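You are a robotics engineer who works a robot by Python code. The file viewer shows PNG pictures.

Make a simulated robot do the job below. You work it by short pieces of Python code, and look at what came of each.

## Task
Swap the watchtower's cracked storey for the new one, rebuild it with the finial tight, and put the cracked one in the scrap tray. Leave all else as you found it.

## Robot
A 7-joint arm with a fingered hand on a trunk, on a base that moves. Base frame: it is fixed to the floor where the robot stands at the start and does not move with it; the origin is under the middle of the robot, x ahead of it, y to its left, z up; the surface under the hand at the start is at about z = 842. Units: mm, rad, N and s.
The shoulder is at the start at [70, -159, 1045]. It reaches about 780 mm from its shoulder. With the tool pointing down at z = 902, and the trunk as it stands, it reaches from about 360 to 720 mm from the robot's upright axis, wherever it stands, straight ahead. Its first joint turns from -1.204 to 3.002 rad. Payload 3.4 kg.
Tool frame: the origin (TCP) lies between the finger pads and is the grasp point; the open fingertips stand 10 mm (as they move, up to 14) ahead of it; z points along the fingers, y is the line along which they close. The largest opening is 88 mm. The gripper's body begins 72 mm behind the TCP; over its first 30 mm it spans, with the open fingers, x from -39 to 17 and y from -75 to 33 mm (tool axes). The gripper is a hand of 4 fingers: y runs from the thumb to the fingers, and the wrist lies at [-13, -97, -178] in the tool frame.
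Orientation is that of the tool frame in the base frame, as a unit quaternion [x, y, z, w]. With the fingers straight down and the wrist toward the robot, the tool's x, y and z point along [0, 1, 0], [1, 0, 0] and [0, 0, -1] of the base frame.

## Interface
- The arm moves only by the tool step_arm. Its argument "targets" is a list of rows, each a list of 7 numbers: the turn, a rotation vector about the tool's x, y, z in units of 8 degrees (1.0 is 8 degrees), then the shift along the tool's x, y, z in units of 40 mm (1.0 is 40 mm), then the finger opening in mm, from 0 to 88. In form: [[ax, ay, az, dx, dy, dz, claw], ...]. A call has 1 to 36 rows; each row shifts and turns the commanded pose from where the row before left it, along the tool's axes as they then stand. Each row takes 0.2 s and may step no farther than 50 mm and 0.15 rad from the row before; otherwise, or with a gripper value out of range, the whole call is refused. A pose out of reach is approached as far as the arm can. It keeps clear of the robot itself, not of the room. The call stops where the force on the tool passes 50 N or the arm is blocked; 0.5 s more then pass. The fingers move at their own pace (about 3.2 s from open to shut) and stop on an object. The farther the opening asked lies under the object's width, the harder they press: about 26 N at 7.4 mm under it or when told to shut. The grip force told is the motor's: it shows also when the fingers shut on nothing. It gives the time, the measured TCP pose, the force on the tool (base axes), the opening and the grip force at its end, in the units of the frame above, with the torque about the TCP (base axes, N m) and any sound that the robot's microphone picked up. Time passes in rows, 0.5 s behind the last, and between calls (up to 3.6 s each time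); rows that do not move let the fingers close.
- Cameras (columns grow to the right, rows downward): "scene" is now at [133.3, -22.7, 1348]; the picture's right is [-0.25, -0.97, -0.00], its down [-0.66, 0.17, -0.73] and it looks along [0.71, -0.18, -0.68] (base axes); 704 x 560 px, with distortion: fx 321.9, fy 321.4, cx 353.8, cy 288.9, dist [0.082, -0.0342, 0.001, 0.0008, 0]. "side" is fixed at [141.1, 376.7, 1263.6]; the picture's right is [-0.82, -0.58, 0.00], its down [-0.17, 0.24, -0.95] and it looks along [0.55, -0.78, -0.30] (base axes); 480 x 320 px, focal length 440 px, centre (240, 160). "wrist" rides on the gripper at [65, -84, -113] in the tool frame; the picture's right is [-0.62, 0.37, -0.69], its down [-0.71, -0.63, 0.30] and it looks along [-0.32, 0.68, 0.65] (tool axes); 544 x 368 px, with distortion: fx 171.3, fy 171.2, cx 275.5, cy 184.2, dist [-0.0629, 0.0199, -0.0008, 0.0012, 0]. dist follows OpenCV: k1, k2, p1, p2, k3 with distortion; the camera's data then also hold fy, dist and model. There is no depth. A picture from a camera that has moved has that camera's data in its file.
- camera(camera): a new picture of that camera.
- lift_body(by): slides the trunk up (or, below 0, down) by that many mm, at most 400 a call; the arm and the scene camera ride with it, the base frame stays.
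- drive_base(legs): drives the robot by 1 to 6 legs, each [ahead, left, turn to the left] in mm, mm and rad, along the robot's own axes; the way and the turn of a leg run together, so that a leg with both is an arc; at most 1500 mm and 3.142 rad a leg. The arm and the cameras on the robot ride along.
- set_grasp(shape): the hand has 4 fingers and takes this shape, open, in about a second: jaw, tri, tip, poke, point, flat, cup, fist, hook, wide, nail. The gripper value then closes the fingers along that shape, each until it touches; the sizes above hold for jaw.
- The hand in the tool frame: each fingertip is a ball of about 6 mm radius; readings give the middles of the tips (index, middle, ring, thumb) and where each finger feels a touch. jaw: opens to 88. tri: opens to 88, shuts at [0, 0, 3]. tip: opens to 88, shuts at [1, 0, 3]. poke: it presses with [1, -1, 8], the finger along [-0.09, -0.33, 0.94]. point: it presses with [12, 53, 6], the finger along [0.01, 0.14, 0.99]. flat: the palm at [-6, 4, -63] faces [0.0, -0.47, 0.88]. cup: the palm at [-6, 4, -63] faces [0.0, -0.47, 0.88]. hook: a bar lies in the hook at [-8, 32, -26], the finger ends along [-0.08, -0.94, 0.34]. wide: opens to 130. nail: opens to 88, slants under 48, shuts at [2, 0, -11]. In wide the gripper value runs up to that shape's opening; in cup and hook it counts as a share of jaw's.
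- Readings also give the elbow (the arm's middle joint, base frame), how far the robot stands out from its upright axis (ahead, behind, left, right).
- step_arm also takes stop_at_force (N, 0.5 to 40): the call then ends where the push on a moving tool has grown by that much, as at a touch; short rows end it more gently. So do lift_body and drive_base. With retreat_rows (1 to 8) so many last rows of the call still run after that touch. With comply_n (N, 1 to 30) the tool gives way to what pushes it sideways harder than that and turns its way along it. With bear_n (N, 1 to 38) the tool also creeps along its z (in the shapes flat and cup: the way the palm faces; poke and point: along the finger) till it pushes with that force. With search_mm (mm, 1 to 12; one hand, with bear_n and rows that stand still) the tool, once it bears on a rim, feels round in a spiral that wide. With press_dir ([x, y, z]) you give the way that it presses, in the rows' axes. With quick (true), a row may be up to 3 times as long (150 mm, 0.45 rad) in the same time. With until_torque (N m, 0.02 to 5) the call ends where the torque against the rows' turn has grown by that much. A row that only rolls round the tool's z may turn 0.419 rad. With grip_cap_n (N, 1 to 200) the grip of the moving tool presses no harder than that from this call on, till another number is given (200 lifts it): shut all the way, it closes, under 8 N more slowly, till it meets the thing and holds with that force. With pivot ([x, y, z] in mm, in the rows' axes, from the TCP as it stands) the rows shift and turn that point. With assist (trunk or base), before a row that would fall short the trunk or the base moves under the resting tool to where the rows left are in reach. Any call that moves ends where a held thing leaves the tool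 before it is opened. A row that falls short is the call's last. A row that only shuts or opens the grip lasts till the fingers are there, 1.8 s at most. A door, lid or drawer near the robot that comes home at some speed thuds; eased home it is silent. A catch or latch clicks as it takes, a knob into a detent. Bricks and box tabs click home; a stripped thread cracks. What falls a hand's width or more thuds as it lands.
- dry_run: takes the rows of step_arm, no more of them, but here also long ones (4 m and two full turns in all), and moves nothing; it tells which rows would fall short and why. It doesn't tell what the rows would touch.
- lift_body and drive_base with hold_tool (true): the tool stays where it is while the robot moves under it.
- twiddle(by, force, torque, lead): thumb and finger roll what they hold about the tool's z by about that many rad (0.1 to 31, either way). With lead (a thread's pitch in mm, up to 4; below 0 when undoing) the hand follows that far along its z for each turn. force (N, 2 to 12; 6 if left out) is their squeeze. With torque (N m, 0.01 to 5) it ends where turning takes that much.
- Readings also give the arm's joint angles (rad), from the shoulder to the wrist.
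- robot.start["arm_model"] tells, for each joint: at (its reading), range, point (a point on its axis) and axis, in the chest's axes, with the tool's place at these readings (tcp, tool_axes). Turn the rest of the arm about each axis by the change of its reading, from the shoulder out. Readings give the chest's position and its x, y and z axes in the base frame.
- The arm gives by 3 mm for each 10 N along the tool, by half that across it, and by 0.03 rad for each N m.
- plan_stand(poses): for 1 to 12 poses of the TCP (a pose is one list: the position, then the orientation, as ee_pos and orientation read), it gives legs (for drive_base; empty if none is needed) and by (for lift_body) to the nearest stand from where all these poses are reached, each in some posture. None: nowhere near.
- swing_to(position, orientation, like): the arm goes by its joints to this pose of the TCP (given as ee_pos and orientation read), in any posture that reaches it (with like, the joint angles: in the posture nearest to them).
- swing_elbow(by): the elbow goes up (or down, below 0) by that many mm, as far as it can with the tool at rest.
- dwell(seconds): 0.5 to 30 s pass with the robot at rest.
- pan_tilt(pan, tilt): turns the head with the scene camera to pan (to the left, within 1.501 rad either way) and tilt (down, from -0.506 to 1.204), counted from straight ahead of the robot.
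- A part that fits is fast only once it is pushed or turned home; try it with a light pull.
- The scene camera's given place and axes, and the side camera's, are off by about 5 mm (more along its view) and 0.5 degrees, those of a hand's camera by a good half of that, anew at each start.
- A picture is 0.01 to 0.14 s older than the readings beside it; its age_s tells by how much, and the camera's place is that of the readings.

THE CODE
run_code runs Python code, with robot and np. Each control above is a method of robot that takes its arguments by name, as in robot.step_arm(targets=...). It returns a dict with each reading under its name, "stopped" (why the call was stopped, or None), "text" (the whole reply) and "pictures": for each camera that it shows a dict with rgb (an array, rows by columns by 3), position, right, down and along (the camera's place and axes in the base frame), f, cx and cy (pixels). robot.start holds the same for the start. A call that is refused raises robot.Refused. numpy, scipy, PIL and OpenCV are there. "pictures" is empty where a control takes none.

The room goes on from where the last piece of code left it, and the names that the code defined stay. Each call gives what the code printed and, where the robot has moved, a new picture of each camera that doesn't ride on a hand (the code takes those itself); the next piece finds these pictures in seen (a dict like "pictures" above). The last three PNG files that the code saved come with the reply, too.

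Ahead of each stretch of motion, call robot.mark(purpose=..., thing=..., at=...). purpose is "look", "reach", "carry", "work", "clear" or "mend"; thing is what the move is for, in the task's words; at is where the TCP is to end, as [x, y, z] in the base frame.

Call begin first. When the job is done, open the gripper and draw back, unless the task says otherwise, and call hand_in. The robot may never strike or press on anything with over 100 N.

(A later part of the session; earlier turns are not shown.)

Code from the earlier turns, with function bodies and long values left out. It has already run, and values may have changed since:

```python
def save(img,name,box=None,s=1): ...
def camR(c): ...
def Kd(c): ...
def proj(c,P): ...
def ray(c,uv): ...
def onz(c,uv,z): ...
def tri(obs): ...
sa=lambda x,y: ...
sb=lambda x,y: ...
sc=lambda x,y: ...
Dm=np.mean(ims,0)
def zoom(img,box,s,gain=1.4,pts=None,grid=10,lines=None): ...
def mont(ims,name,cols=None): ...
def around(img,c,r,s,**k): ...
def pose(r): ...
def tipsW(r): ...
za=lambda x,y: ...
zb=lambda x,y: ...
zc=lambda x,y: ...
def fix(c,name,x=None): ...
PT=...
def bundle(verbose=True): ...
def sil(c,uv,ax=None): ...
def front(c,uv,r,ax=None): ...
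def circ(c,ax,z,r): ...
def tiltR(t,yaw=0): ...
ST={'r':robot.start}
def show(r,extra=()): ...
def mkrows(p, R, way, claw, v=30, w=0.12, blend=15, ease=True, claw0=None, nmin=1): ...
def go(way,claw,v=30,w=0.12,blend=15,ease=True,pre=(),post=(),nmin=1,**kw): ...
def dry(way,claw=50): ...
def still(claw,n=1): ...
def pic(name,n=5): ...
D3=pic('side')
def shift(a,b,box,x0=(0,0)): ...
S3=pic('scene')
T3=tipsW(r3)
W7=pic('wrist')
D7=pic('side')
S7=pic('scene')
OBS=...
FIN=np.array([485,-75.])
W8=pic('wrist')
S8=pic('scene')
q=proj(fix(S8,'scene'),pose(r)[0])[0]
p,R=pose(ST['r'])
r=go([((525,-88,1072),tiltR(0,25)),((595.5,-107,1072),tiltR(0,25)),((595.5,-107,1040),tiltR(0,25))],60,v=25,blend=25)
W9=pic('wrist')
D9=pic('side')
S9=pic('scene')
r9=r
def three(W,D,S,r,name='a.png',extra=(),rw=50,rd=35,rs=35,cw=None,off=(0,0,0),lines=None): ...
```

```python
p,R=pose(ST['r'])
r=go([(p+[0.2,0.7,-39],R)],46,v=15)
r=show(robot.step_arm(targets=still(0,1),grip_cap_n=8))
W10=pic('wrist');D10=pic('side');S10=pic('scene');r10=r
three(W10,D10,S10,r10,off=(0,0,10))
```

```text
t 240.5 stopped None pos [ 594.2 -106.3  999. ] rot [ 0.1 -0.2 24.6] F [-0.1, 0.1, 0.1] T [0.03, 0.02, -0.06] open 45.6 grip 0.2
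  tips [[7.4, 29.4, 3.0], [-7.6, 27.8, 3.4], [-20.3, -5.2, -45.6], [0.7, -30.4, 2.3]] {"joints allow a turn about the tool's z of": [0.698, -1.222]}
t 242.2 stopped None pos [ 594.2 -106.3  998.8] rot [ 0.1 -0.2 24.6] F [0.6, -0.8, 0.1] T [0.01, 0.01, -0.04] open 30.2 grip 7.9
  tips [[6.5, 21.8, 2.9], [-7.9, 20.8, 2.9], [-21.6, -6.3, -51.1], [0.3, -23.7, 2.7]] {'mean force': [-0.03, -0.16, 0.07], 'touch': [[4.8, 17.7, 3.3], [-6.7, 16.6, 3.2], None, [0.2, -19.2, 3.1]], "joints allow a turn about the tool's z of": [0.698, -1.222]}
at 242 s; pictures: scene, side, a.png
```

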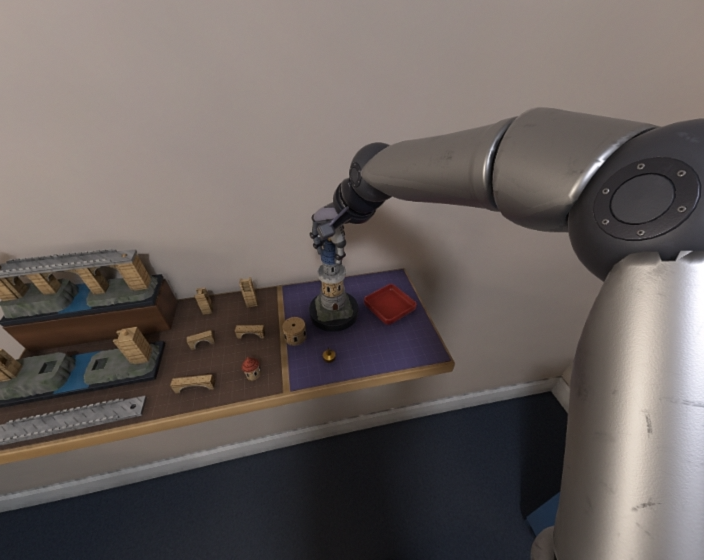

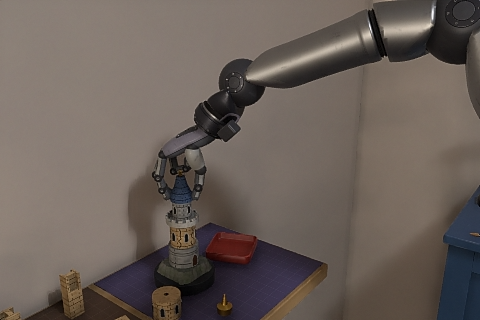

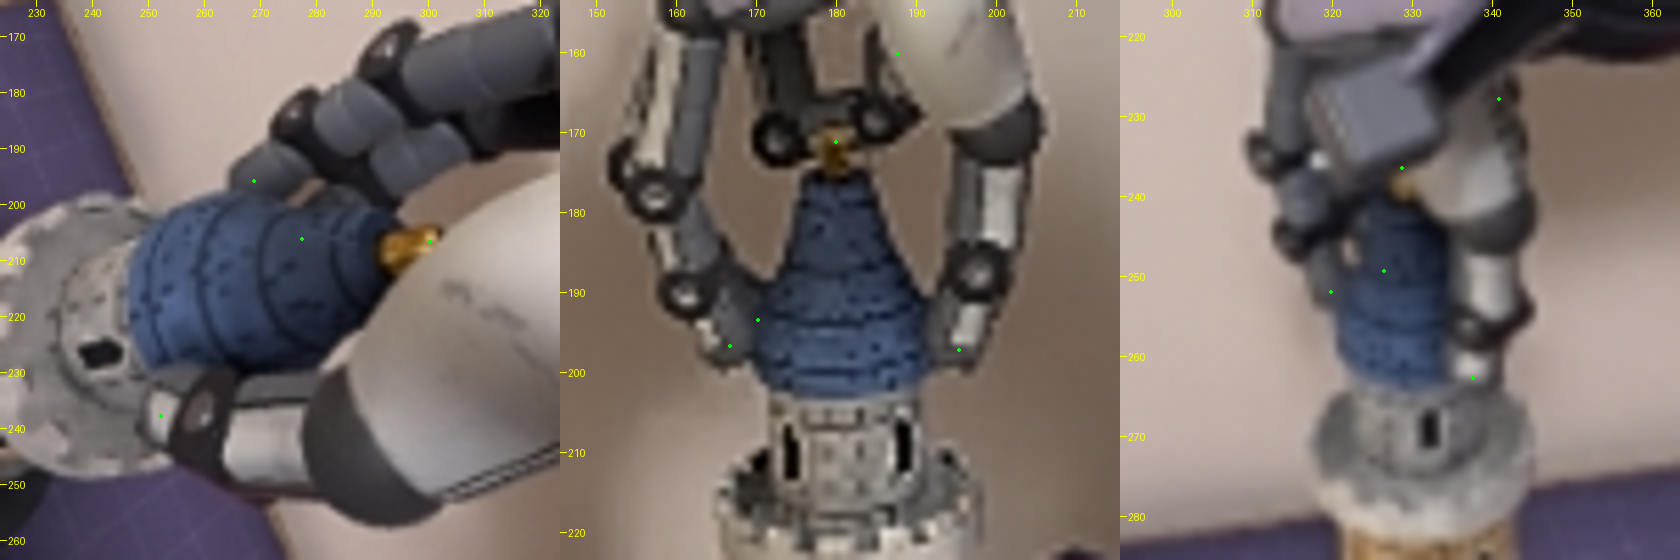

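```python
ROOF=np.array([480,-140.])
robot.mark(purpose='carry',thing='roof',at=[*ROOF,851])
p,R=pose(ST['r'])
r=go([(p+[0,0,60],R)],0,v=5,ease=False,stop_at_force=5)
W11=pic('wrist');D11=pic('side');S11=pic('scene');r11=r
three(W11,D11,S11,r11,off=(0,0,-10))
print('base',shift(Dm,D11['rgb'],(160,245,205,285)))
```

```text
t 245.1 stopped None pos [ 597.  -107.8 1059.2] rot [ 0.1 -0.2 24.6] F [-0.4, 1.0, -0.1] T [-0.01, 0.0, -0.03] open 30.3 grip 7.4
  tips [[6.5, 21.8, 2.9], [-7.9, 20.8, 2.9], [-21.4, -3.8, -54.8], [0.3, -23.7, 2.7]] {'touch': [[5.2, 16.5, 2.9], [-6.6, 17.6, 3.1], None, [-0.6, -17.7, 3.7]], "joints allow a turn about the tool's z of": [0.873, -1.047]}
base (array([ 0.02, -0.02,  1.  ]), 2.2)
at 245 s; pictures: scene, side, a.png
```

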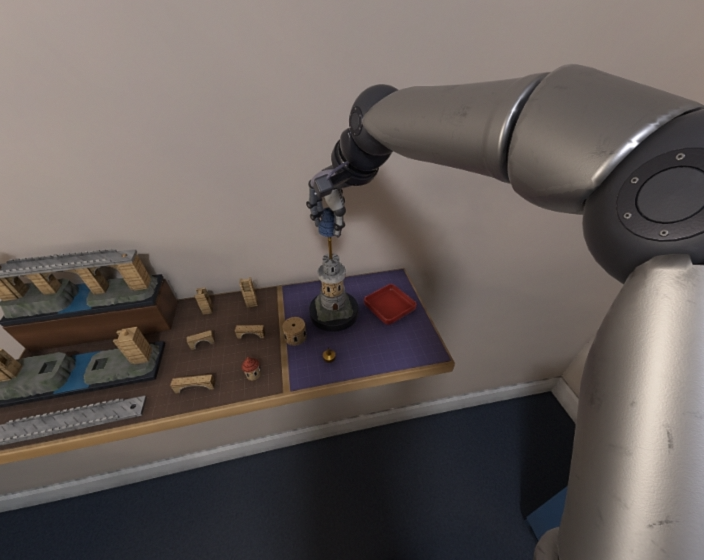

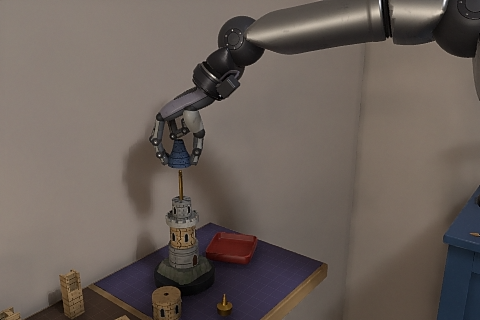

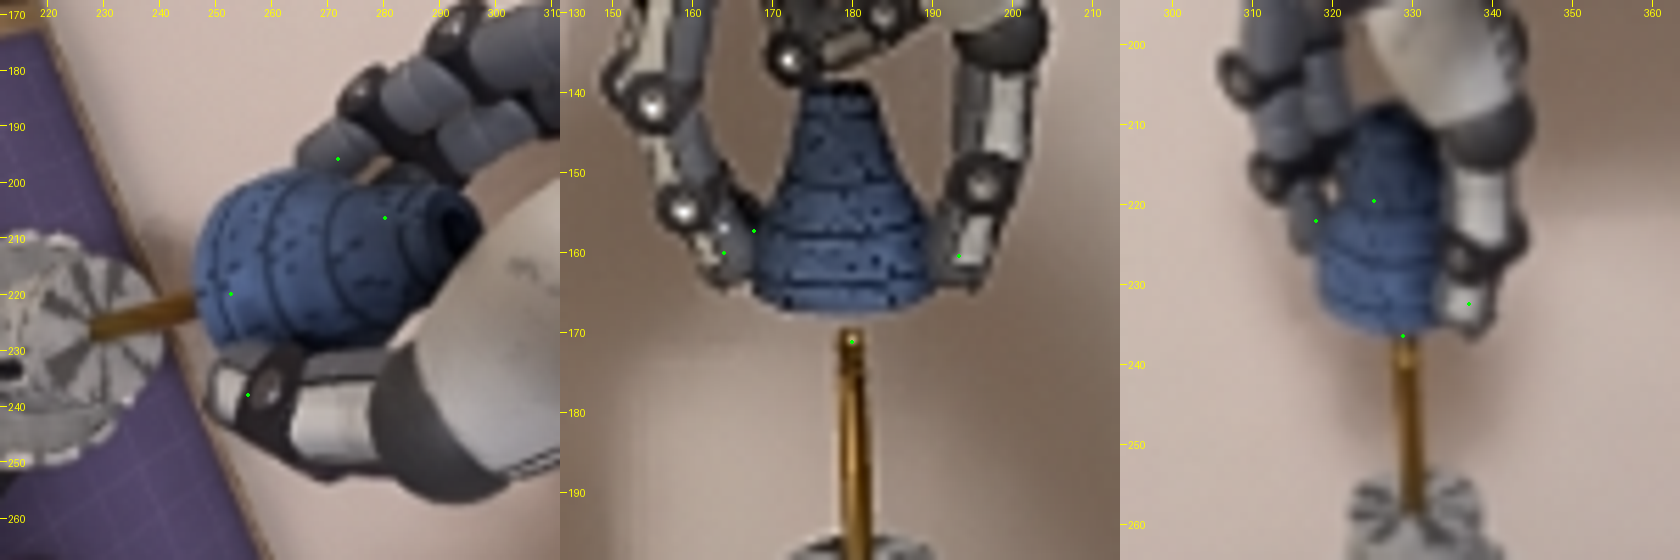

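```python
R25=tiltR(0,25)
r=go([((535,-124,1064),R25),((*ROOF,990),R25),((*ROOF,859),R25)],0,v=28,blend=40)
r=go([((*pose(r)[0][:2],847),None)],0,v=2,ease=False,stop_at_force=2)
W12=pic('wrist');D12=pic('side');S12=pic('scene');r12=r
three(W12,D12,S12,r12,off=(0,0,10))
Dc=fix(D12,'side');Sc=fix(S11,'scene')
AX=np.array([595.3,-107.1])
mont([zoom(D12['rgb'],(155,185,210,260),10,lines=[circ(Dc,AX,z,rr) for z,rr in ((991,15.5),(965,27),(952,26))],grid=5),zoom(D12['rgb'],(155,185,210,260),10,grid=5)],'b.png')
```

```text
t 248.3 stopped None pos [ 477.  -138.8  861.6] rot [ 0.   0.5 25.1] F [0.6, -0.5, -0.2] T [-0.02, 0.0, -0.03] open 30.3 grip 7.4
  tips [[6.5, 21.8, 2.9], [-7.9, 20.8, 2.9], [-21.4, -3.8, -54.8], [0.3, -23.7, 2.7]] {'touch': [[5.0, 16.9, 2.5], [-5.0, 16.5, 2.9], None, [1.3, -17.9, 3.1]], "joints allow a turn about the tool's z of": [0.698, -3.316]}
t 250.2 stopped stopped in row 7: the force on the tool changed by as much as was asked; the commanded pose now lies on the row's line, as far along as the tool got pos [ 476.2 -139.4  852.8] rot [ 0.   0.5 25.1] F [0.0, 0.3, 0.1] T [-0.02, 0.0, 0.02] open 30.4 grip 8.5
  tips [[6.5, 21.8, 2.9], [-7.9, 20.8, 2.9], [-21.4, -3.8, -54.8], [0.7, -22.6, 1.9]] {'touch': [[6.2, 16.3, 2.7], [-5.8, 18.0, 2.5], None, [0.9, -17.7, 1.1]], "joints allow a turn about the tool's z of": [0.698, -3.316], 'stopped in row 7': "the force on the tool changed by as much as was asked; the commanded pose now lies on the row's line, as far along as the tool got"}
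at 250 s; pictures: scene, side, a.png, b.png
```

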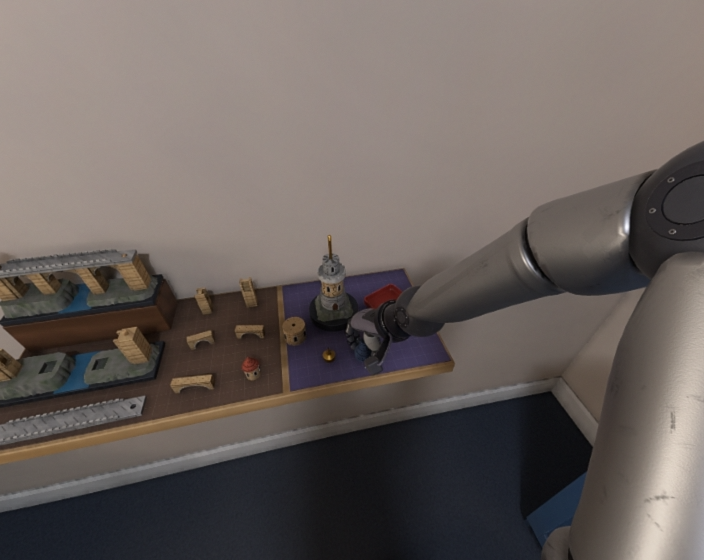

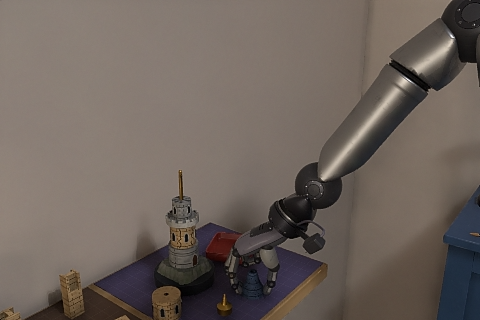

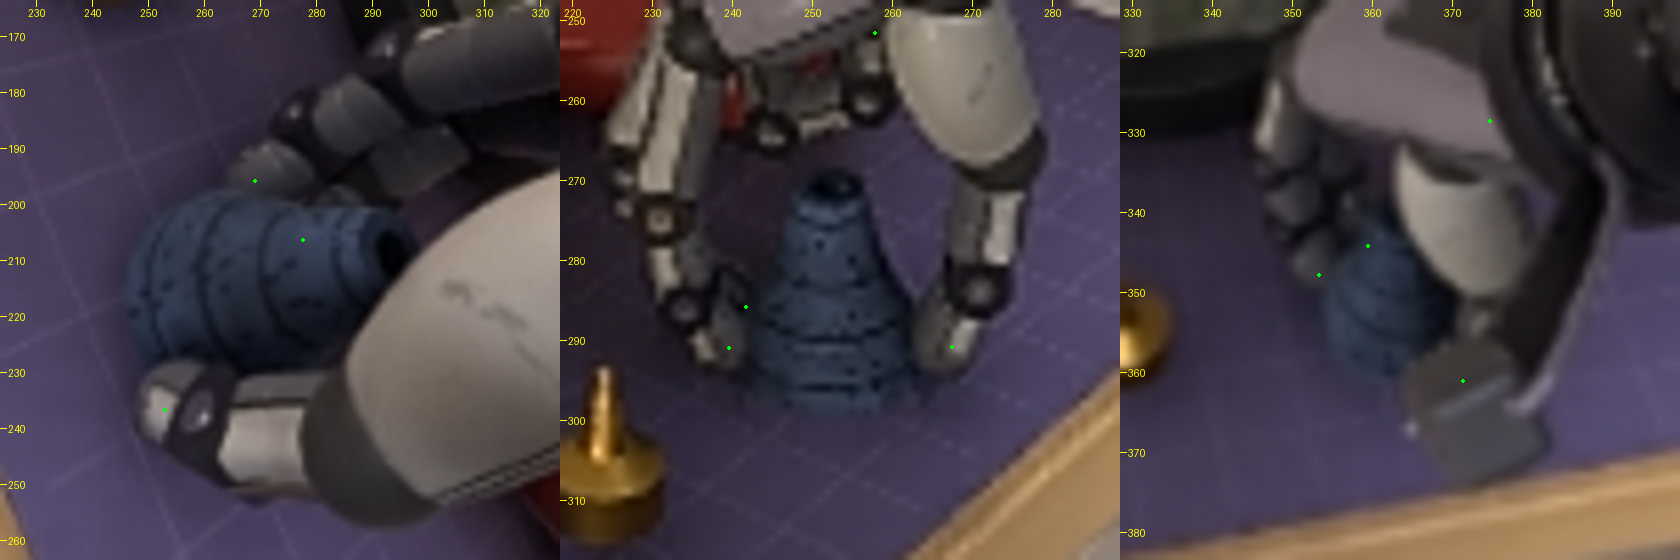

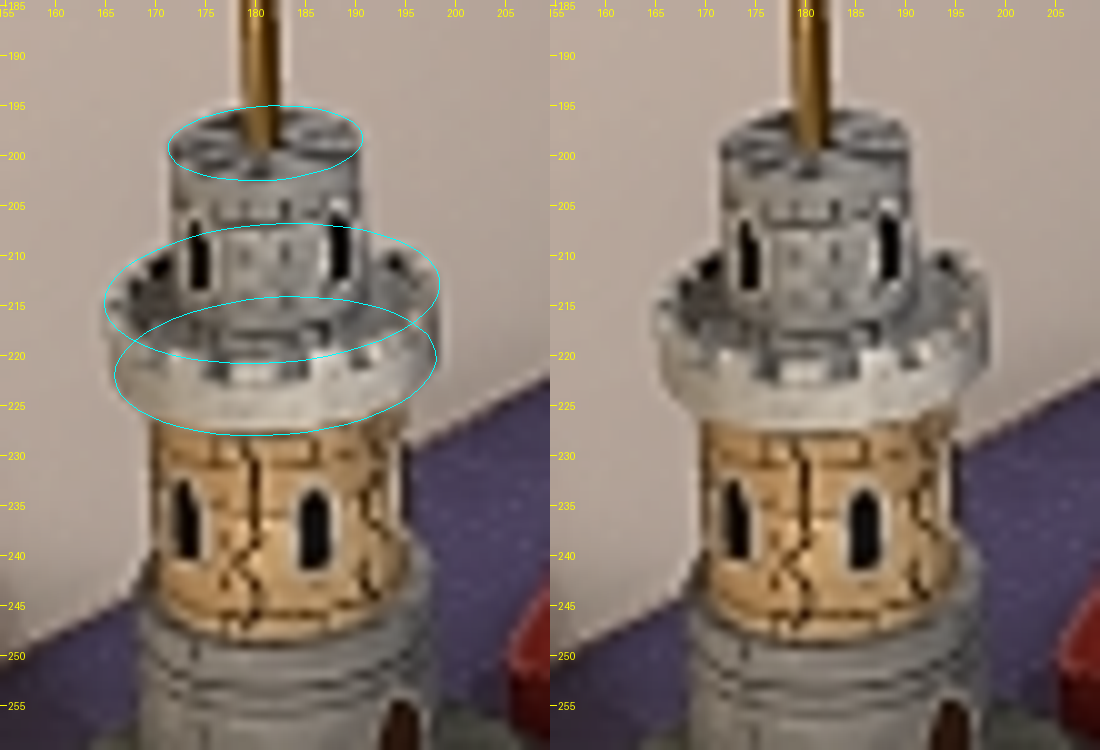

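```python
ROOFP=pose(ST['r'])
robot.mark(purpose='clear',thing='roof',at=[*ROOFP[0][:2],915])
r=show(robot.step_arm(targets=still(50)))
robot.mark(purpose='reach',thing='gallery storey',at=[*AX,984])
p,R=pose(ST['r'])
r=go([(p+[0,0,130],R25),((525,-125,1070),R25),((*AX,1070),R25),((*AX,1025),R25)],50,v=30,blend=25)
W13=pic('wrist');D13=pic('side');S13=pic('scene');r13=r
three(W13,D13,S13,r13,off=(0,0,-10),lines=[(AX,990,15)])
```

```text
t 251.5 stopped None pos [ 475.9 -140.7  851.8] rot [ 0.   0.5 25.1] F [0.1, -0.2, -0.1] T [-0.02, 0.01, 0.01] open 49.6 grip 0.0
  tips [[6.8, 31.9, 2.6], [-8.4, 31.1, 2.4], [-21.4, -5.9, -46.7], [0.3, -30.2, 2.0]] {'mean force': [-0.22, -0.19, 0.66], 'touch': [None, [-11.4, 29.9, 9.6], None, None], "joints allow a turn about the tool's z of": [0.698, -3.316]}
t 254.8 stopped None pos [ 596.4 -104.9 1025. ] rot [-0.2 -0.4 25.2] F [0.1, 0.2, -0.2] T [0.02, 0.0, 0.01] open 49.8 grip 0.1
  tips [[6.8, 31.1, 3.6], [-6.8, 31.1, 2.6], [-21.4, -5.9, -46.7], [-0.3, -32.1, 1.6]] {"joints allow a turn about the tool's z of": [0.873, -1.222]}
at 255 s; pictures: scene, side, a.png
```

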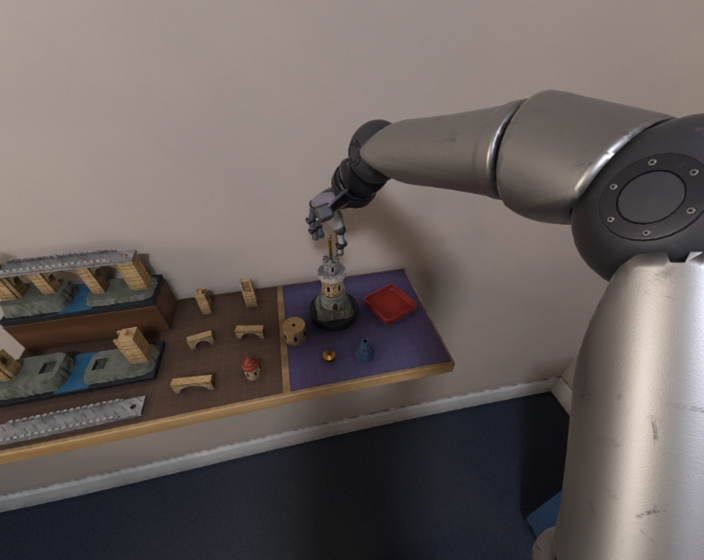

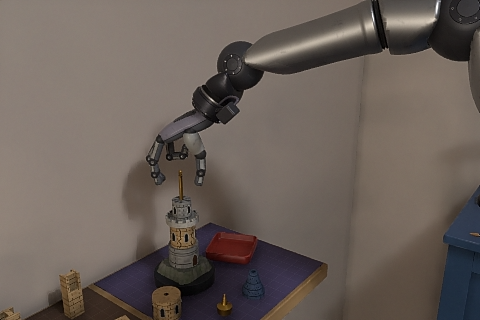

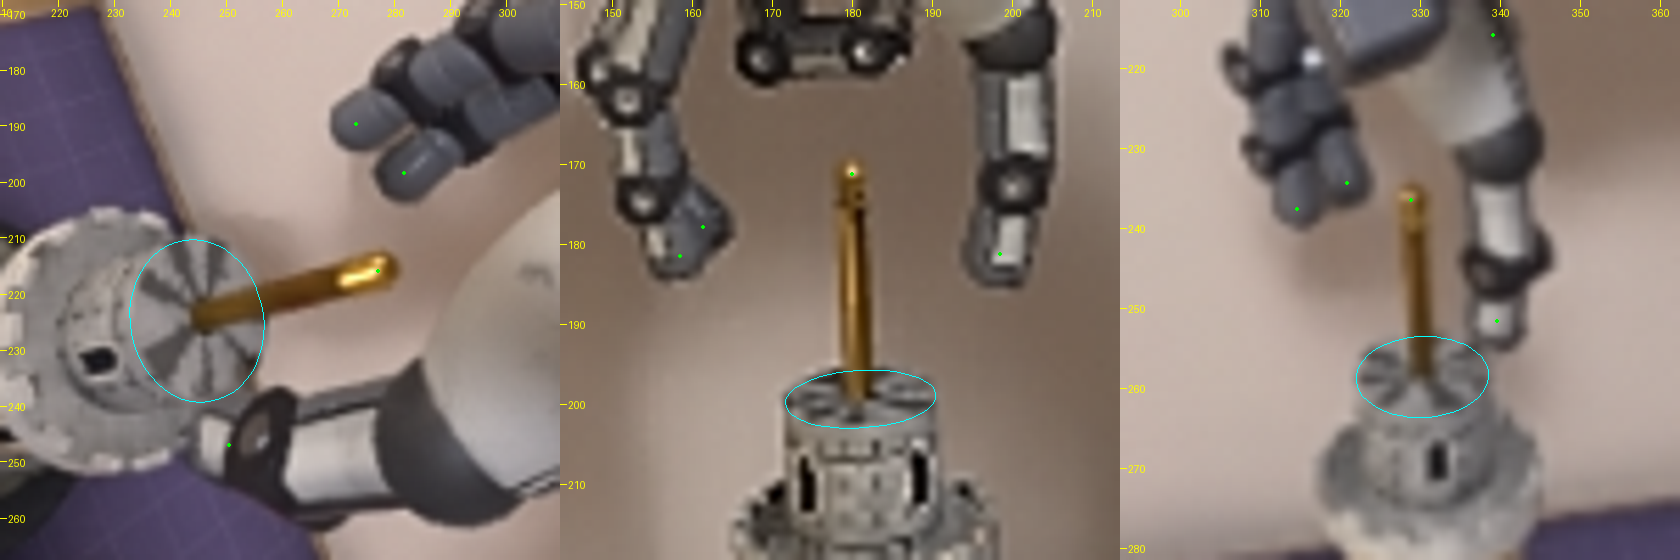

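```python
p,R=pose(ST['r'])
r=go([((595.1,-106.8,984.5),R25)],42,v=5,ease=False,stop_at_force=3)
if r['stopped'] is None:
    r=show(robot.step_arm(targets=still(0,1),grip_cap_n=9))
W14=pic('wrist');D14=pic('side');S14=pic('scene');r14=r
three(W14,D14,S14,r14,off=(0,0,20),rd=45,lines=[(AX,990,15)])
```

```text
t 257.2 stopped None pos [ 595.7 -106.8  984.4] rot [ 0.3  0.  25.2] F [-0.1, 0.2, 0.5] T [-0.02, 0.01, -0.02] open 41.2 grip 0.0
  tips [[6.9, 27.4, 4.1], [-6.7, 27.0, 2.7], [-21.4, -5.9, -46.7], [0.2, -26.8, 2.6]] {"joints allow a turn about the tool's z of": [0.698, -1.396]}
t 258.8 stopped None pos [ 595.6 -106.8  984.3] rot [ 0.3  0.  25.2] F [0.6, -0.3, -0.1] T [0.02, -0.02, 0.02] open 24.8 grip 8.8
  tips [[8.3, 17.3, 2.9], [-7.1, 18.2, 2.9], [-21.3, -6.3, -51.0], [0.6, -20.5, 2.5]] {'mean force': [0.05, 0.17, -0.09], 'touch': [[6.2, 14.6, 3.3], [-5.6, 14.1, 3.7], None, [0.0, -15.9, 1.8]], "joints allow a turn about the tool's z of": [0.698, -1.396]}
at 259 s; pictures: scene, side, a.png
```

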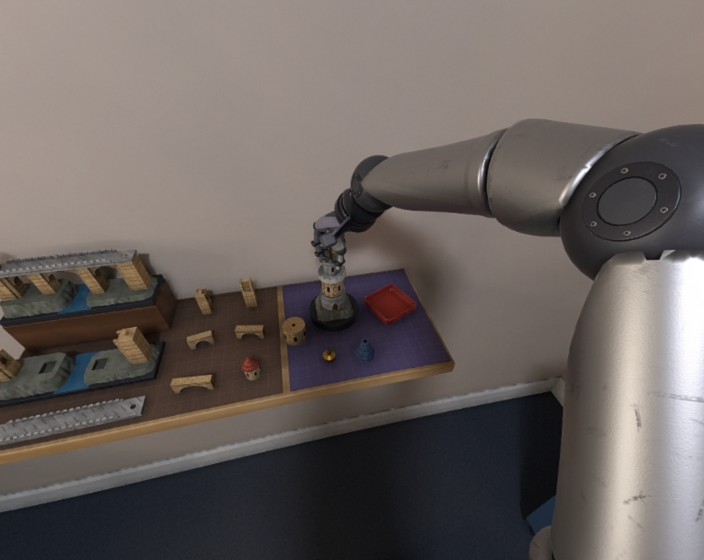

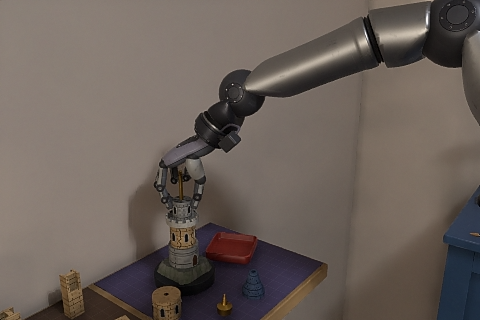

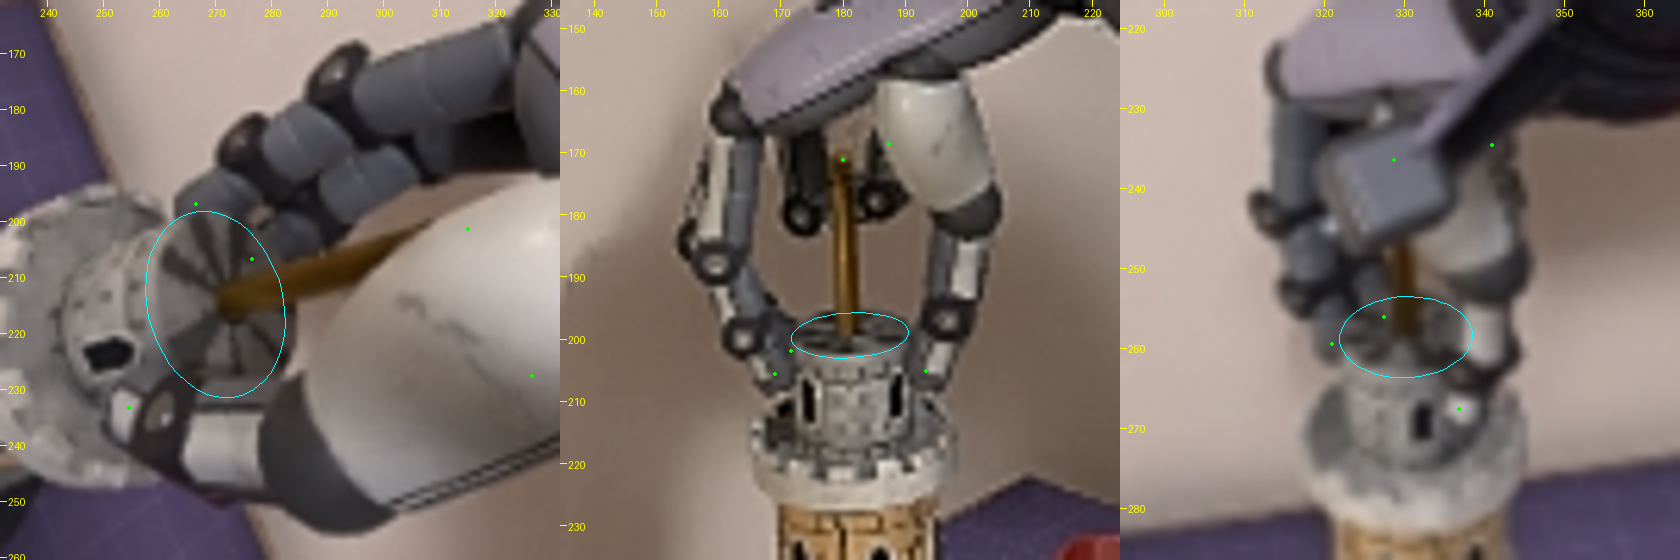

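```python
GAL=np.array([475,-220.])
robot.mark(purpose='carry',thing='gallery storey',at=[*GAL,877])
p,R=pose(ST['r'])
r=go([(p+[0,0,104],R)],0,v=5,ease=False,stop_at_force=5)
W15=pic('wrist');D15=pic('side');S15=pic('scene');r15=r
three(W15,D15,S15,r15,off=(0,0,-25))
print('base',shift(Dm,D15['rgb'],(160,245,205,285)))
Dc=fix(D15,'side')
mont([zoom(D15['rgb'],(155,205,210,280),10,lines=[circ(Dc,AX,z,rr) for z,rr in ((949,21),(912,21),(911,24.5))],grid=5),zoom(D15['rgb'],(155,205,210,280),10,grid=5)],'b.png')
```

```text
t 263.5 stopped None pos [ 595.6 -107.5 1089.6] rot [ 0.2 -0.1 25.2] F [0.3, 0.8, -0.3] T [-0.03, 0.0, 0.02] open 24.5 grip 9.2
  tips [[8.3, 17.3, 2.9], [-7.1, 18.2, 2.9], [-21.6, -4.5, -55.5], [0.6, -20.5, 2.5]] {'touch': [[6.4, 13.6, 3.3], [-6.3, 14.4, 3.1], None, [0.5, -15.8, 2.7]], "joints allow a turn about the tool's z of": [1.047, -0.873]}
base (array([ 0.02, -0.02,  1.  ]), 2.3)
at 264 s; pictures: scene, side, a.png, b.png
```

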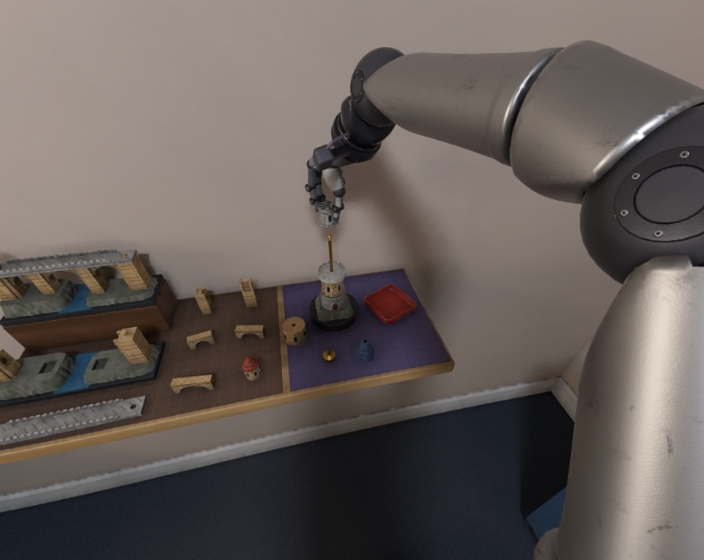

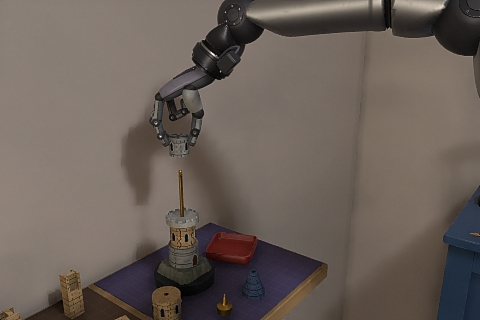

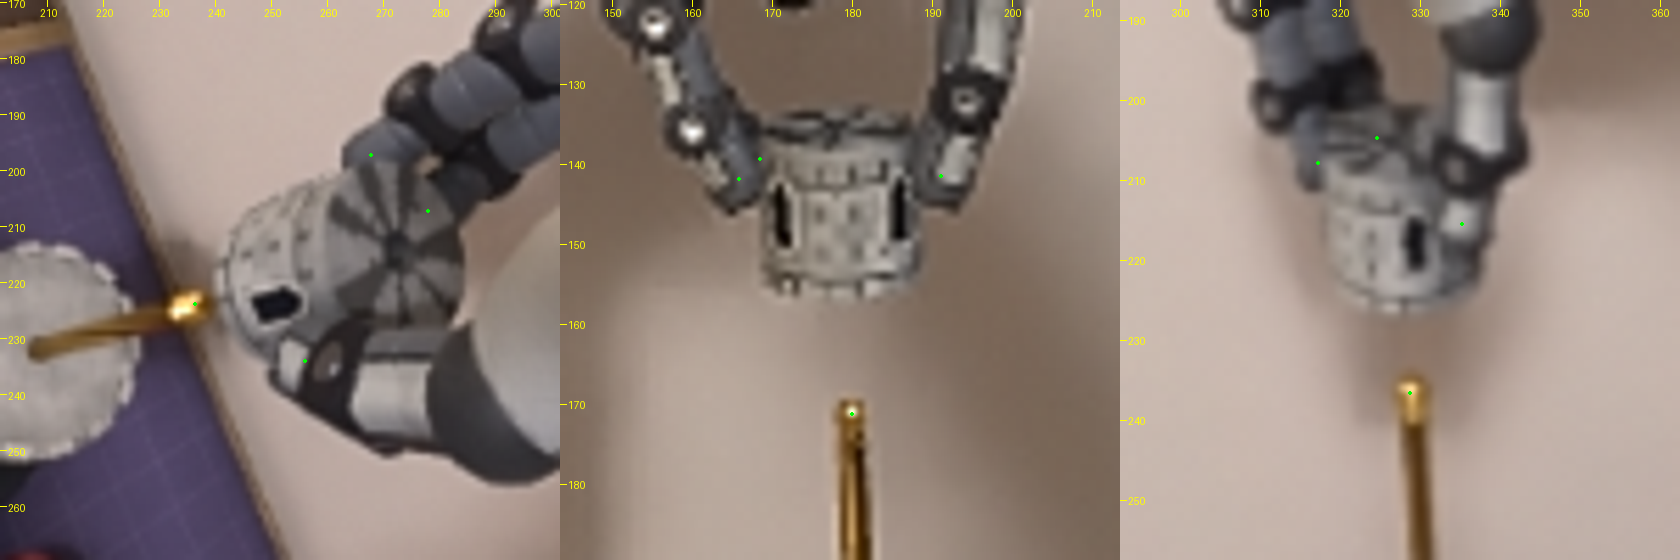

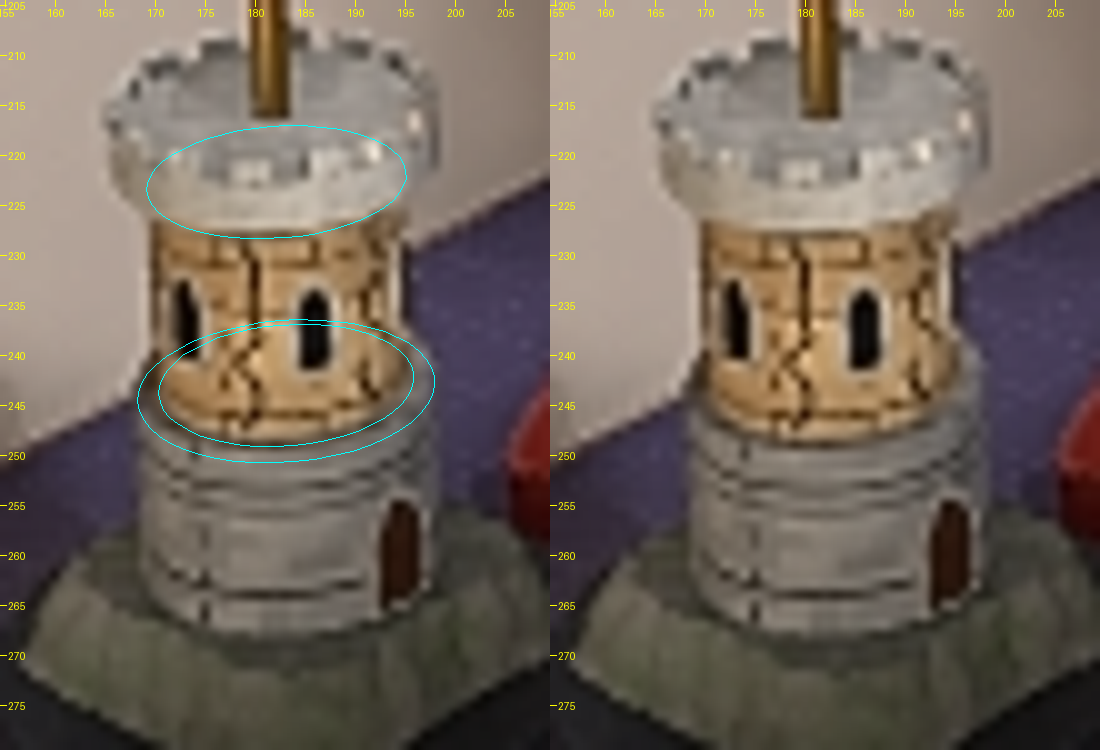

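```python
UP=np.array([476,-218.])
robot.mark(purpose='carry',thing='upper storey',at=[*UP,866])
r=go([((535,-165,1075),R25),((*UP,1000),R25),((*UP,874),R25)],0,v=28,blend=40)
r=go([((*pose(r)[0][:2],860),None)],0,v=2,ease=False,stop_at_force=2)
W16=pic('wrist');D16=pic('side');S16=pic('scene');r16=r
three(W16,D16,S16,r16,off=(0,0,0))
Dc=fix(D16,'side');Sc=fix(S15,'scene')
L=[(AX,950,25),(AX,961,27),(AX,964,27)]
mont([zoom(D16['rgb'],(158,200,205,240),14,lines=[circ(Dc,*l) for l in L],grid=5),zoom(D16['rgb'],(158,200,205,240),14,grid=5),zoom(S15['rgb'],(310,255,357,295),14,lines=[circ(Sc,*l) for l in L],grid=5),zoom(W15['rgb'],(180,208,235,255),12,lines=[circ(fix(W15,'wrist'),*l) for l in L],grid=5)],'b.png',2)
```

```text
t 266.9 stopped None pos [ 475.7 -216.8  874.8] rot [-0.1  0.2 24.7] F [0.7, 0.2, -0.2] T [-0.01, 0.01, 0.0] open 24.4 grip 9.0
  tips [[8.5, 16.9, 3.4], [-7.1, 18.2, 2.9], [-21.6, -4.5, -55.5], [0.6, -20.5, 2.5]] {'touch': [[4.9, 14.1, 3.2], [-5.6, 14.3, 3.0], None, [-0.7, -16.0, 1.8]], "joints allow a turn about the tool's z of": [0.0, -3.142]}
t 269.0 stopped stopped in row 8: the force on the tool changed by as much as was asked; the commanded pose now lies on the row's line, as far along as the tool got pos [ 475.2 -218.3  866.7] rot [-0.1  0.2 24.7] F [0.0, -0.5, 0.5] T [0.04, 0.0, -0.01] open 23.6 grip 9.7
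  tips [[7.1, 16.9, 4.4], [-7.1, 18.2, 2.9], [-21.6, -4.5, -55.5], [0.6, -20.5, 2.5]] {'touch': [[5.9, 14.1, 3.9], [-4.9, 14.8, 3.2], None, [0.2, -16.2, 2.8]], "joints allow a turn about the tool's z of": [0.0, -3.142], 'stopped in row 8': "the force on the tool changed by as much as was asked; the commanded pose now lies on the row's line, as far along as the tool got"}
at 269 s; pictures: scene, side, a.png, b.png
```

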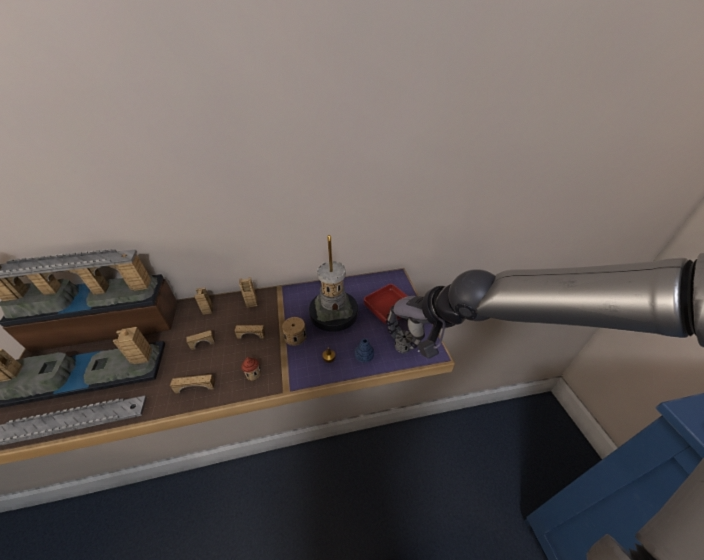

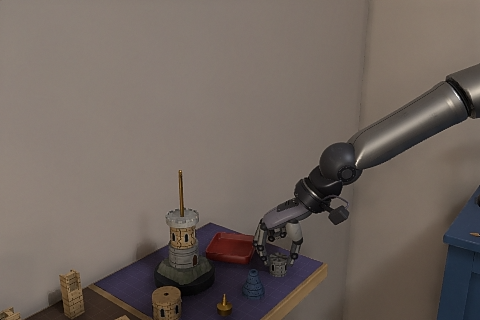

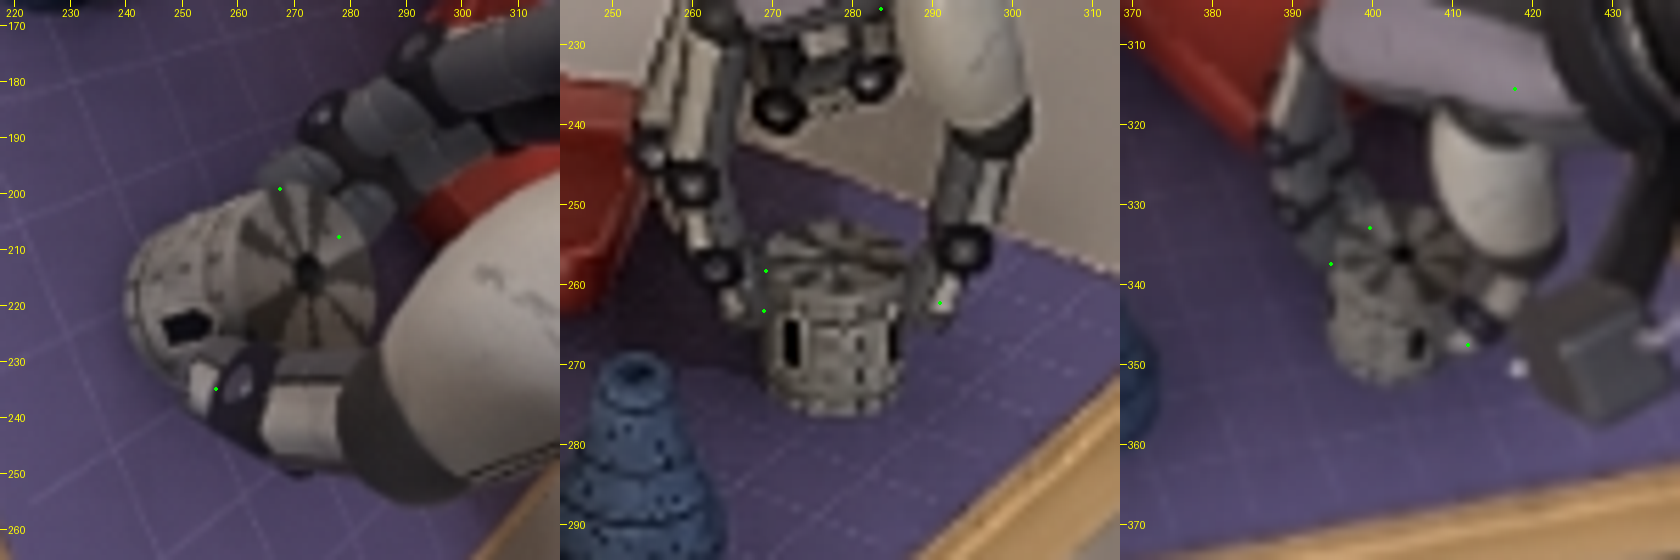

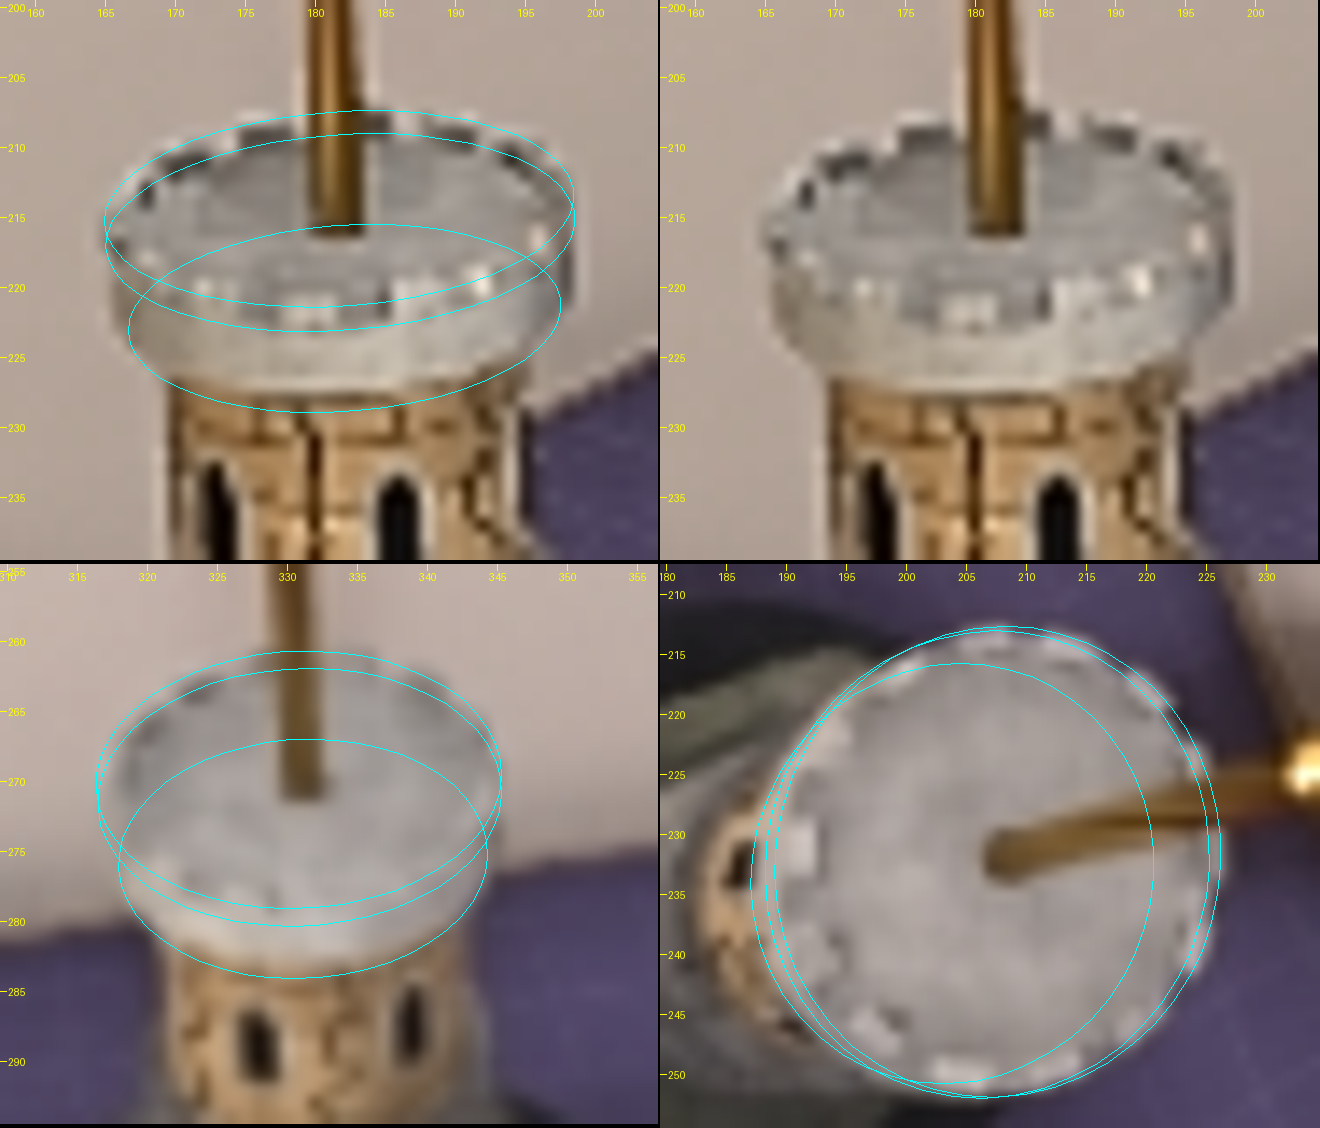

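```python
UPP=pose(ST['r'])
robot.mark(purpose='clear',thing='upper storey',at=[490,-210,940])
p,R=pose(ST['r'])
r=go([(p+[0,0,30],R),((490,-210,940),tiltR(5,25))],50,v=25,pre=still(50))
RT=tiltR(27,25); lean=np.array([np.sin(np.radians(25)),-np.cos(np.radians(25)),0])
G=np.array([*AX,957])-RT@[0,0,2.5]
robot.mark(purpose='reach',thing='gallery',at=list(G))
show(robot.set_grasp(shape='tip'))
r=go([(G+lean*40+[-40,-19,45],tiltR(20,25)),(G+lean*35+[0,0,42],RT),(G+[0,0,20],RT)],70,v=25,blend=20)
W17=pic('wrist');D17=pic('side');S17=pic('scene');r17=r
three(W17,D17,S17,r17,off=(0,0,10),rd=50,rs=45,lines=[(AX,961,26.5)])
print(G)
```

```text
t 271.8 stopped None pos [ 489.3 -208.9  939.6] rot [ 5.   1.1 25. ] F [-0.1, -0.6, -0.6] T [0.03, 0.02, -0.04] open 49.6 grip 0.1
  tips [[7.5, 31.0, 2.6], [-7.6, 31.2, 2.9], [-20.8, -6.5, -46.3], [0.7, -32.0, 2.9]] {"joints allow a turn about the tool's z of": [3.84, -2.793]}
t 272.7 stopped None pos [ 489.3 -209.   939.4] rot [ 5.   1.1 25. ] F [-0.1, -0.2, -0.9] T [0.0, 0.01, 0.03] open 83.2 grip 0.0
  tips [[0.2, 50.0, 2.2], [-9.0, -2.7, -37.5], [-20.8, -6.5, -46.3], [0.0, -50.4, 1.2]] {}
t 275.2 stopped None pos [ 596.6 -109.1  979.8] rot [26.4  6.3 24.7] F [-0.3, -1.2, -0.5] T [0.0, 0.03, -0.01] open 68.3 grip 0.1
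  tips [[0.2, 41.4, 3.7], [-7.7, -3.1, -40.1], [-20.4, -5.6, -45.4], [-0.4, -42.3, 3.0]] {"joints allow a turn about the tool's z of": [1.92, -1.047]}
[ 595.77966169 -108.12863781  959.22751631]
at 275 s; pictures: scene, side, a.png
```

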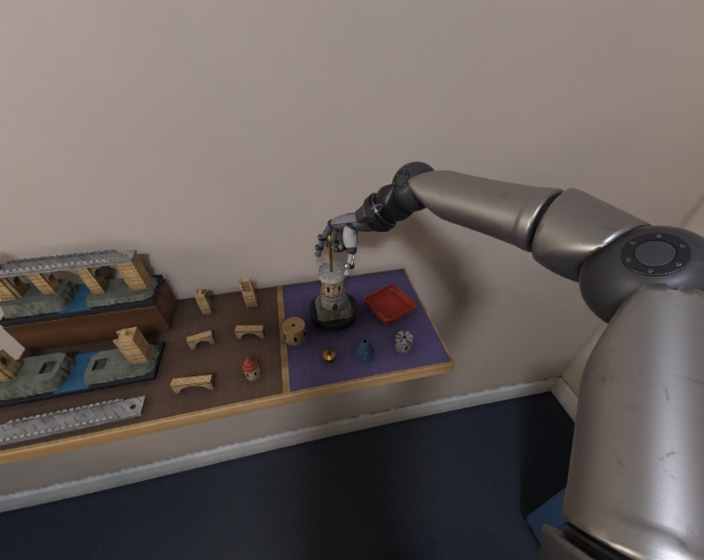

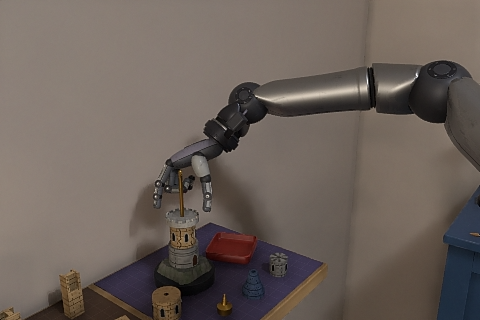

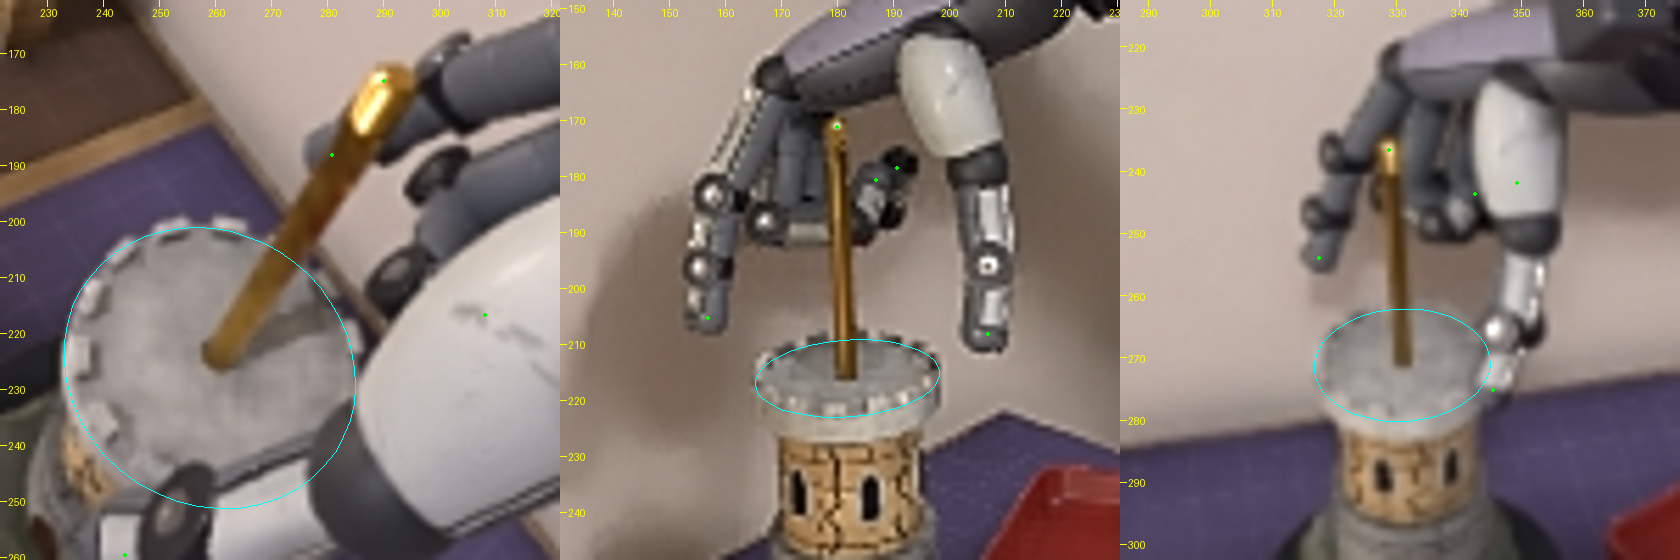

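```python
G=np.array([*AX,956.6])-RT@[0,0,3.2]
r=go([(G,RT)],64,v=5,ease=False,stop_at_force=3)
if r['stopped'] is None:
    r=show(robot.step_arm(targets=still(0,1),grip_cap_n=9))
W18=pic('wrist');D18=pic('side');S18=pic('scene');r18=r
three(W18,D18,S18,r18,off=(0,0,10),rd=50,rs=45,lines=[(AX,961,26.5)])
def touchW(r):
    p,R=pose(r); return [None if t is None else (p+R@t).round(1) for t in r.get('touch',[])]
print(touchW(r))
```

```text
t 276.7 stopped None pos [ 595.2 -106.8  958.9] rot [26.5  5.8 24.3] F [0.0, 0.3, 0.4] T [-0.02, 0.01, 0.01] open 65.6 grip 0.1
  tips [[0.1, 37.9, 3.6], [-7.7, -3.1, -40.1], [-20.4, -5.6, -45.4], [-0.1, -39.1, 2.3]] {"joints allow a turn about the tool's z of": [2.094, -1.047]}
t 278.4 stopped None pos [ 595.  -106.7  959. ] rot [26.5  5.8 24.3] F [1.0, 0.5, -0.2] T [0.03, 0.03, 0.02] open 48.5 grip 9.0
  tips [[-0.1, 30.0, 4.5], [-8.4, -2.2, -45.1], [-21.1, -5.5, -51.4], [-0.7, -31.4, 3.4]] {'mean force': [0.05, -0.04, 0.03], 'touch': [[0.1, 27.1, 4.0], None, None, [-0.4, -26.1, 3.1]], "joints allow a turn about the tool's z of": [2.094, -1.047]}
[array([618.8, -93.6, 955.5]), None, None, array([ 570.9, -116.7,  956. ])]
at 278 s; pictures: scene, side, a.png
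```

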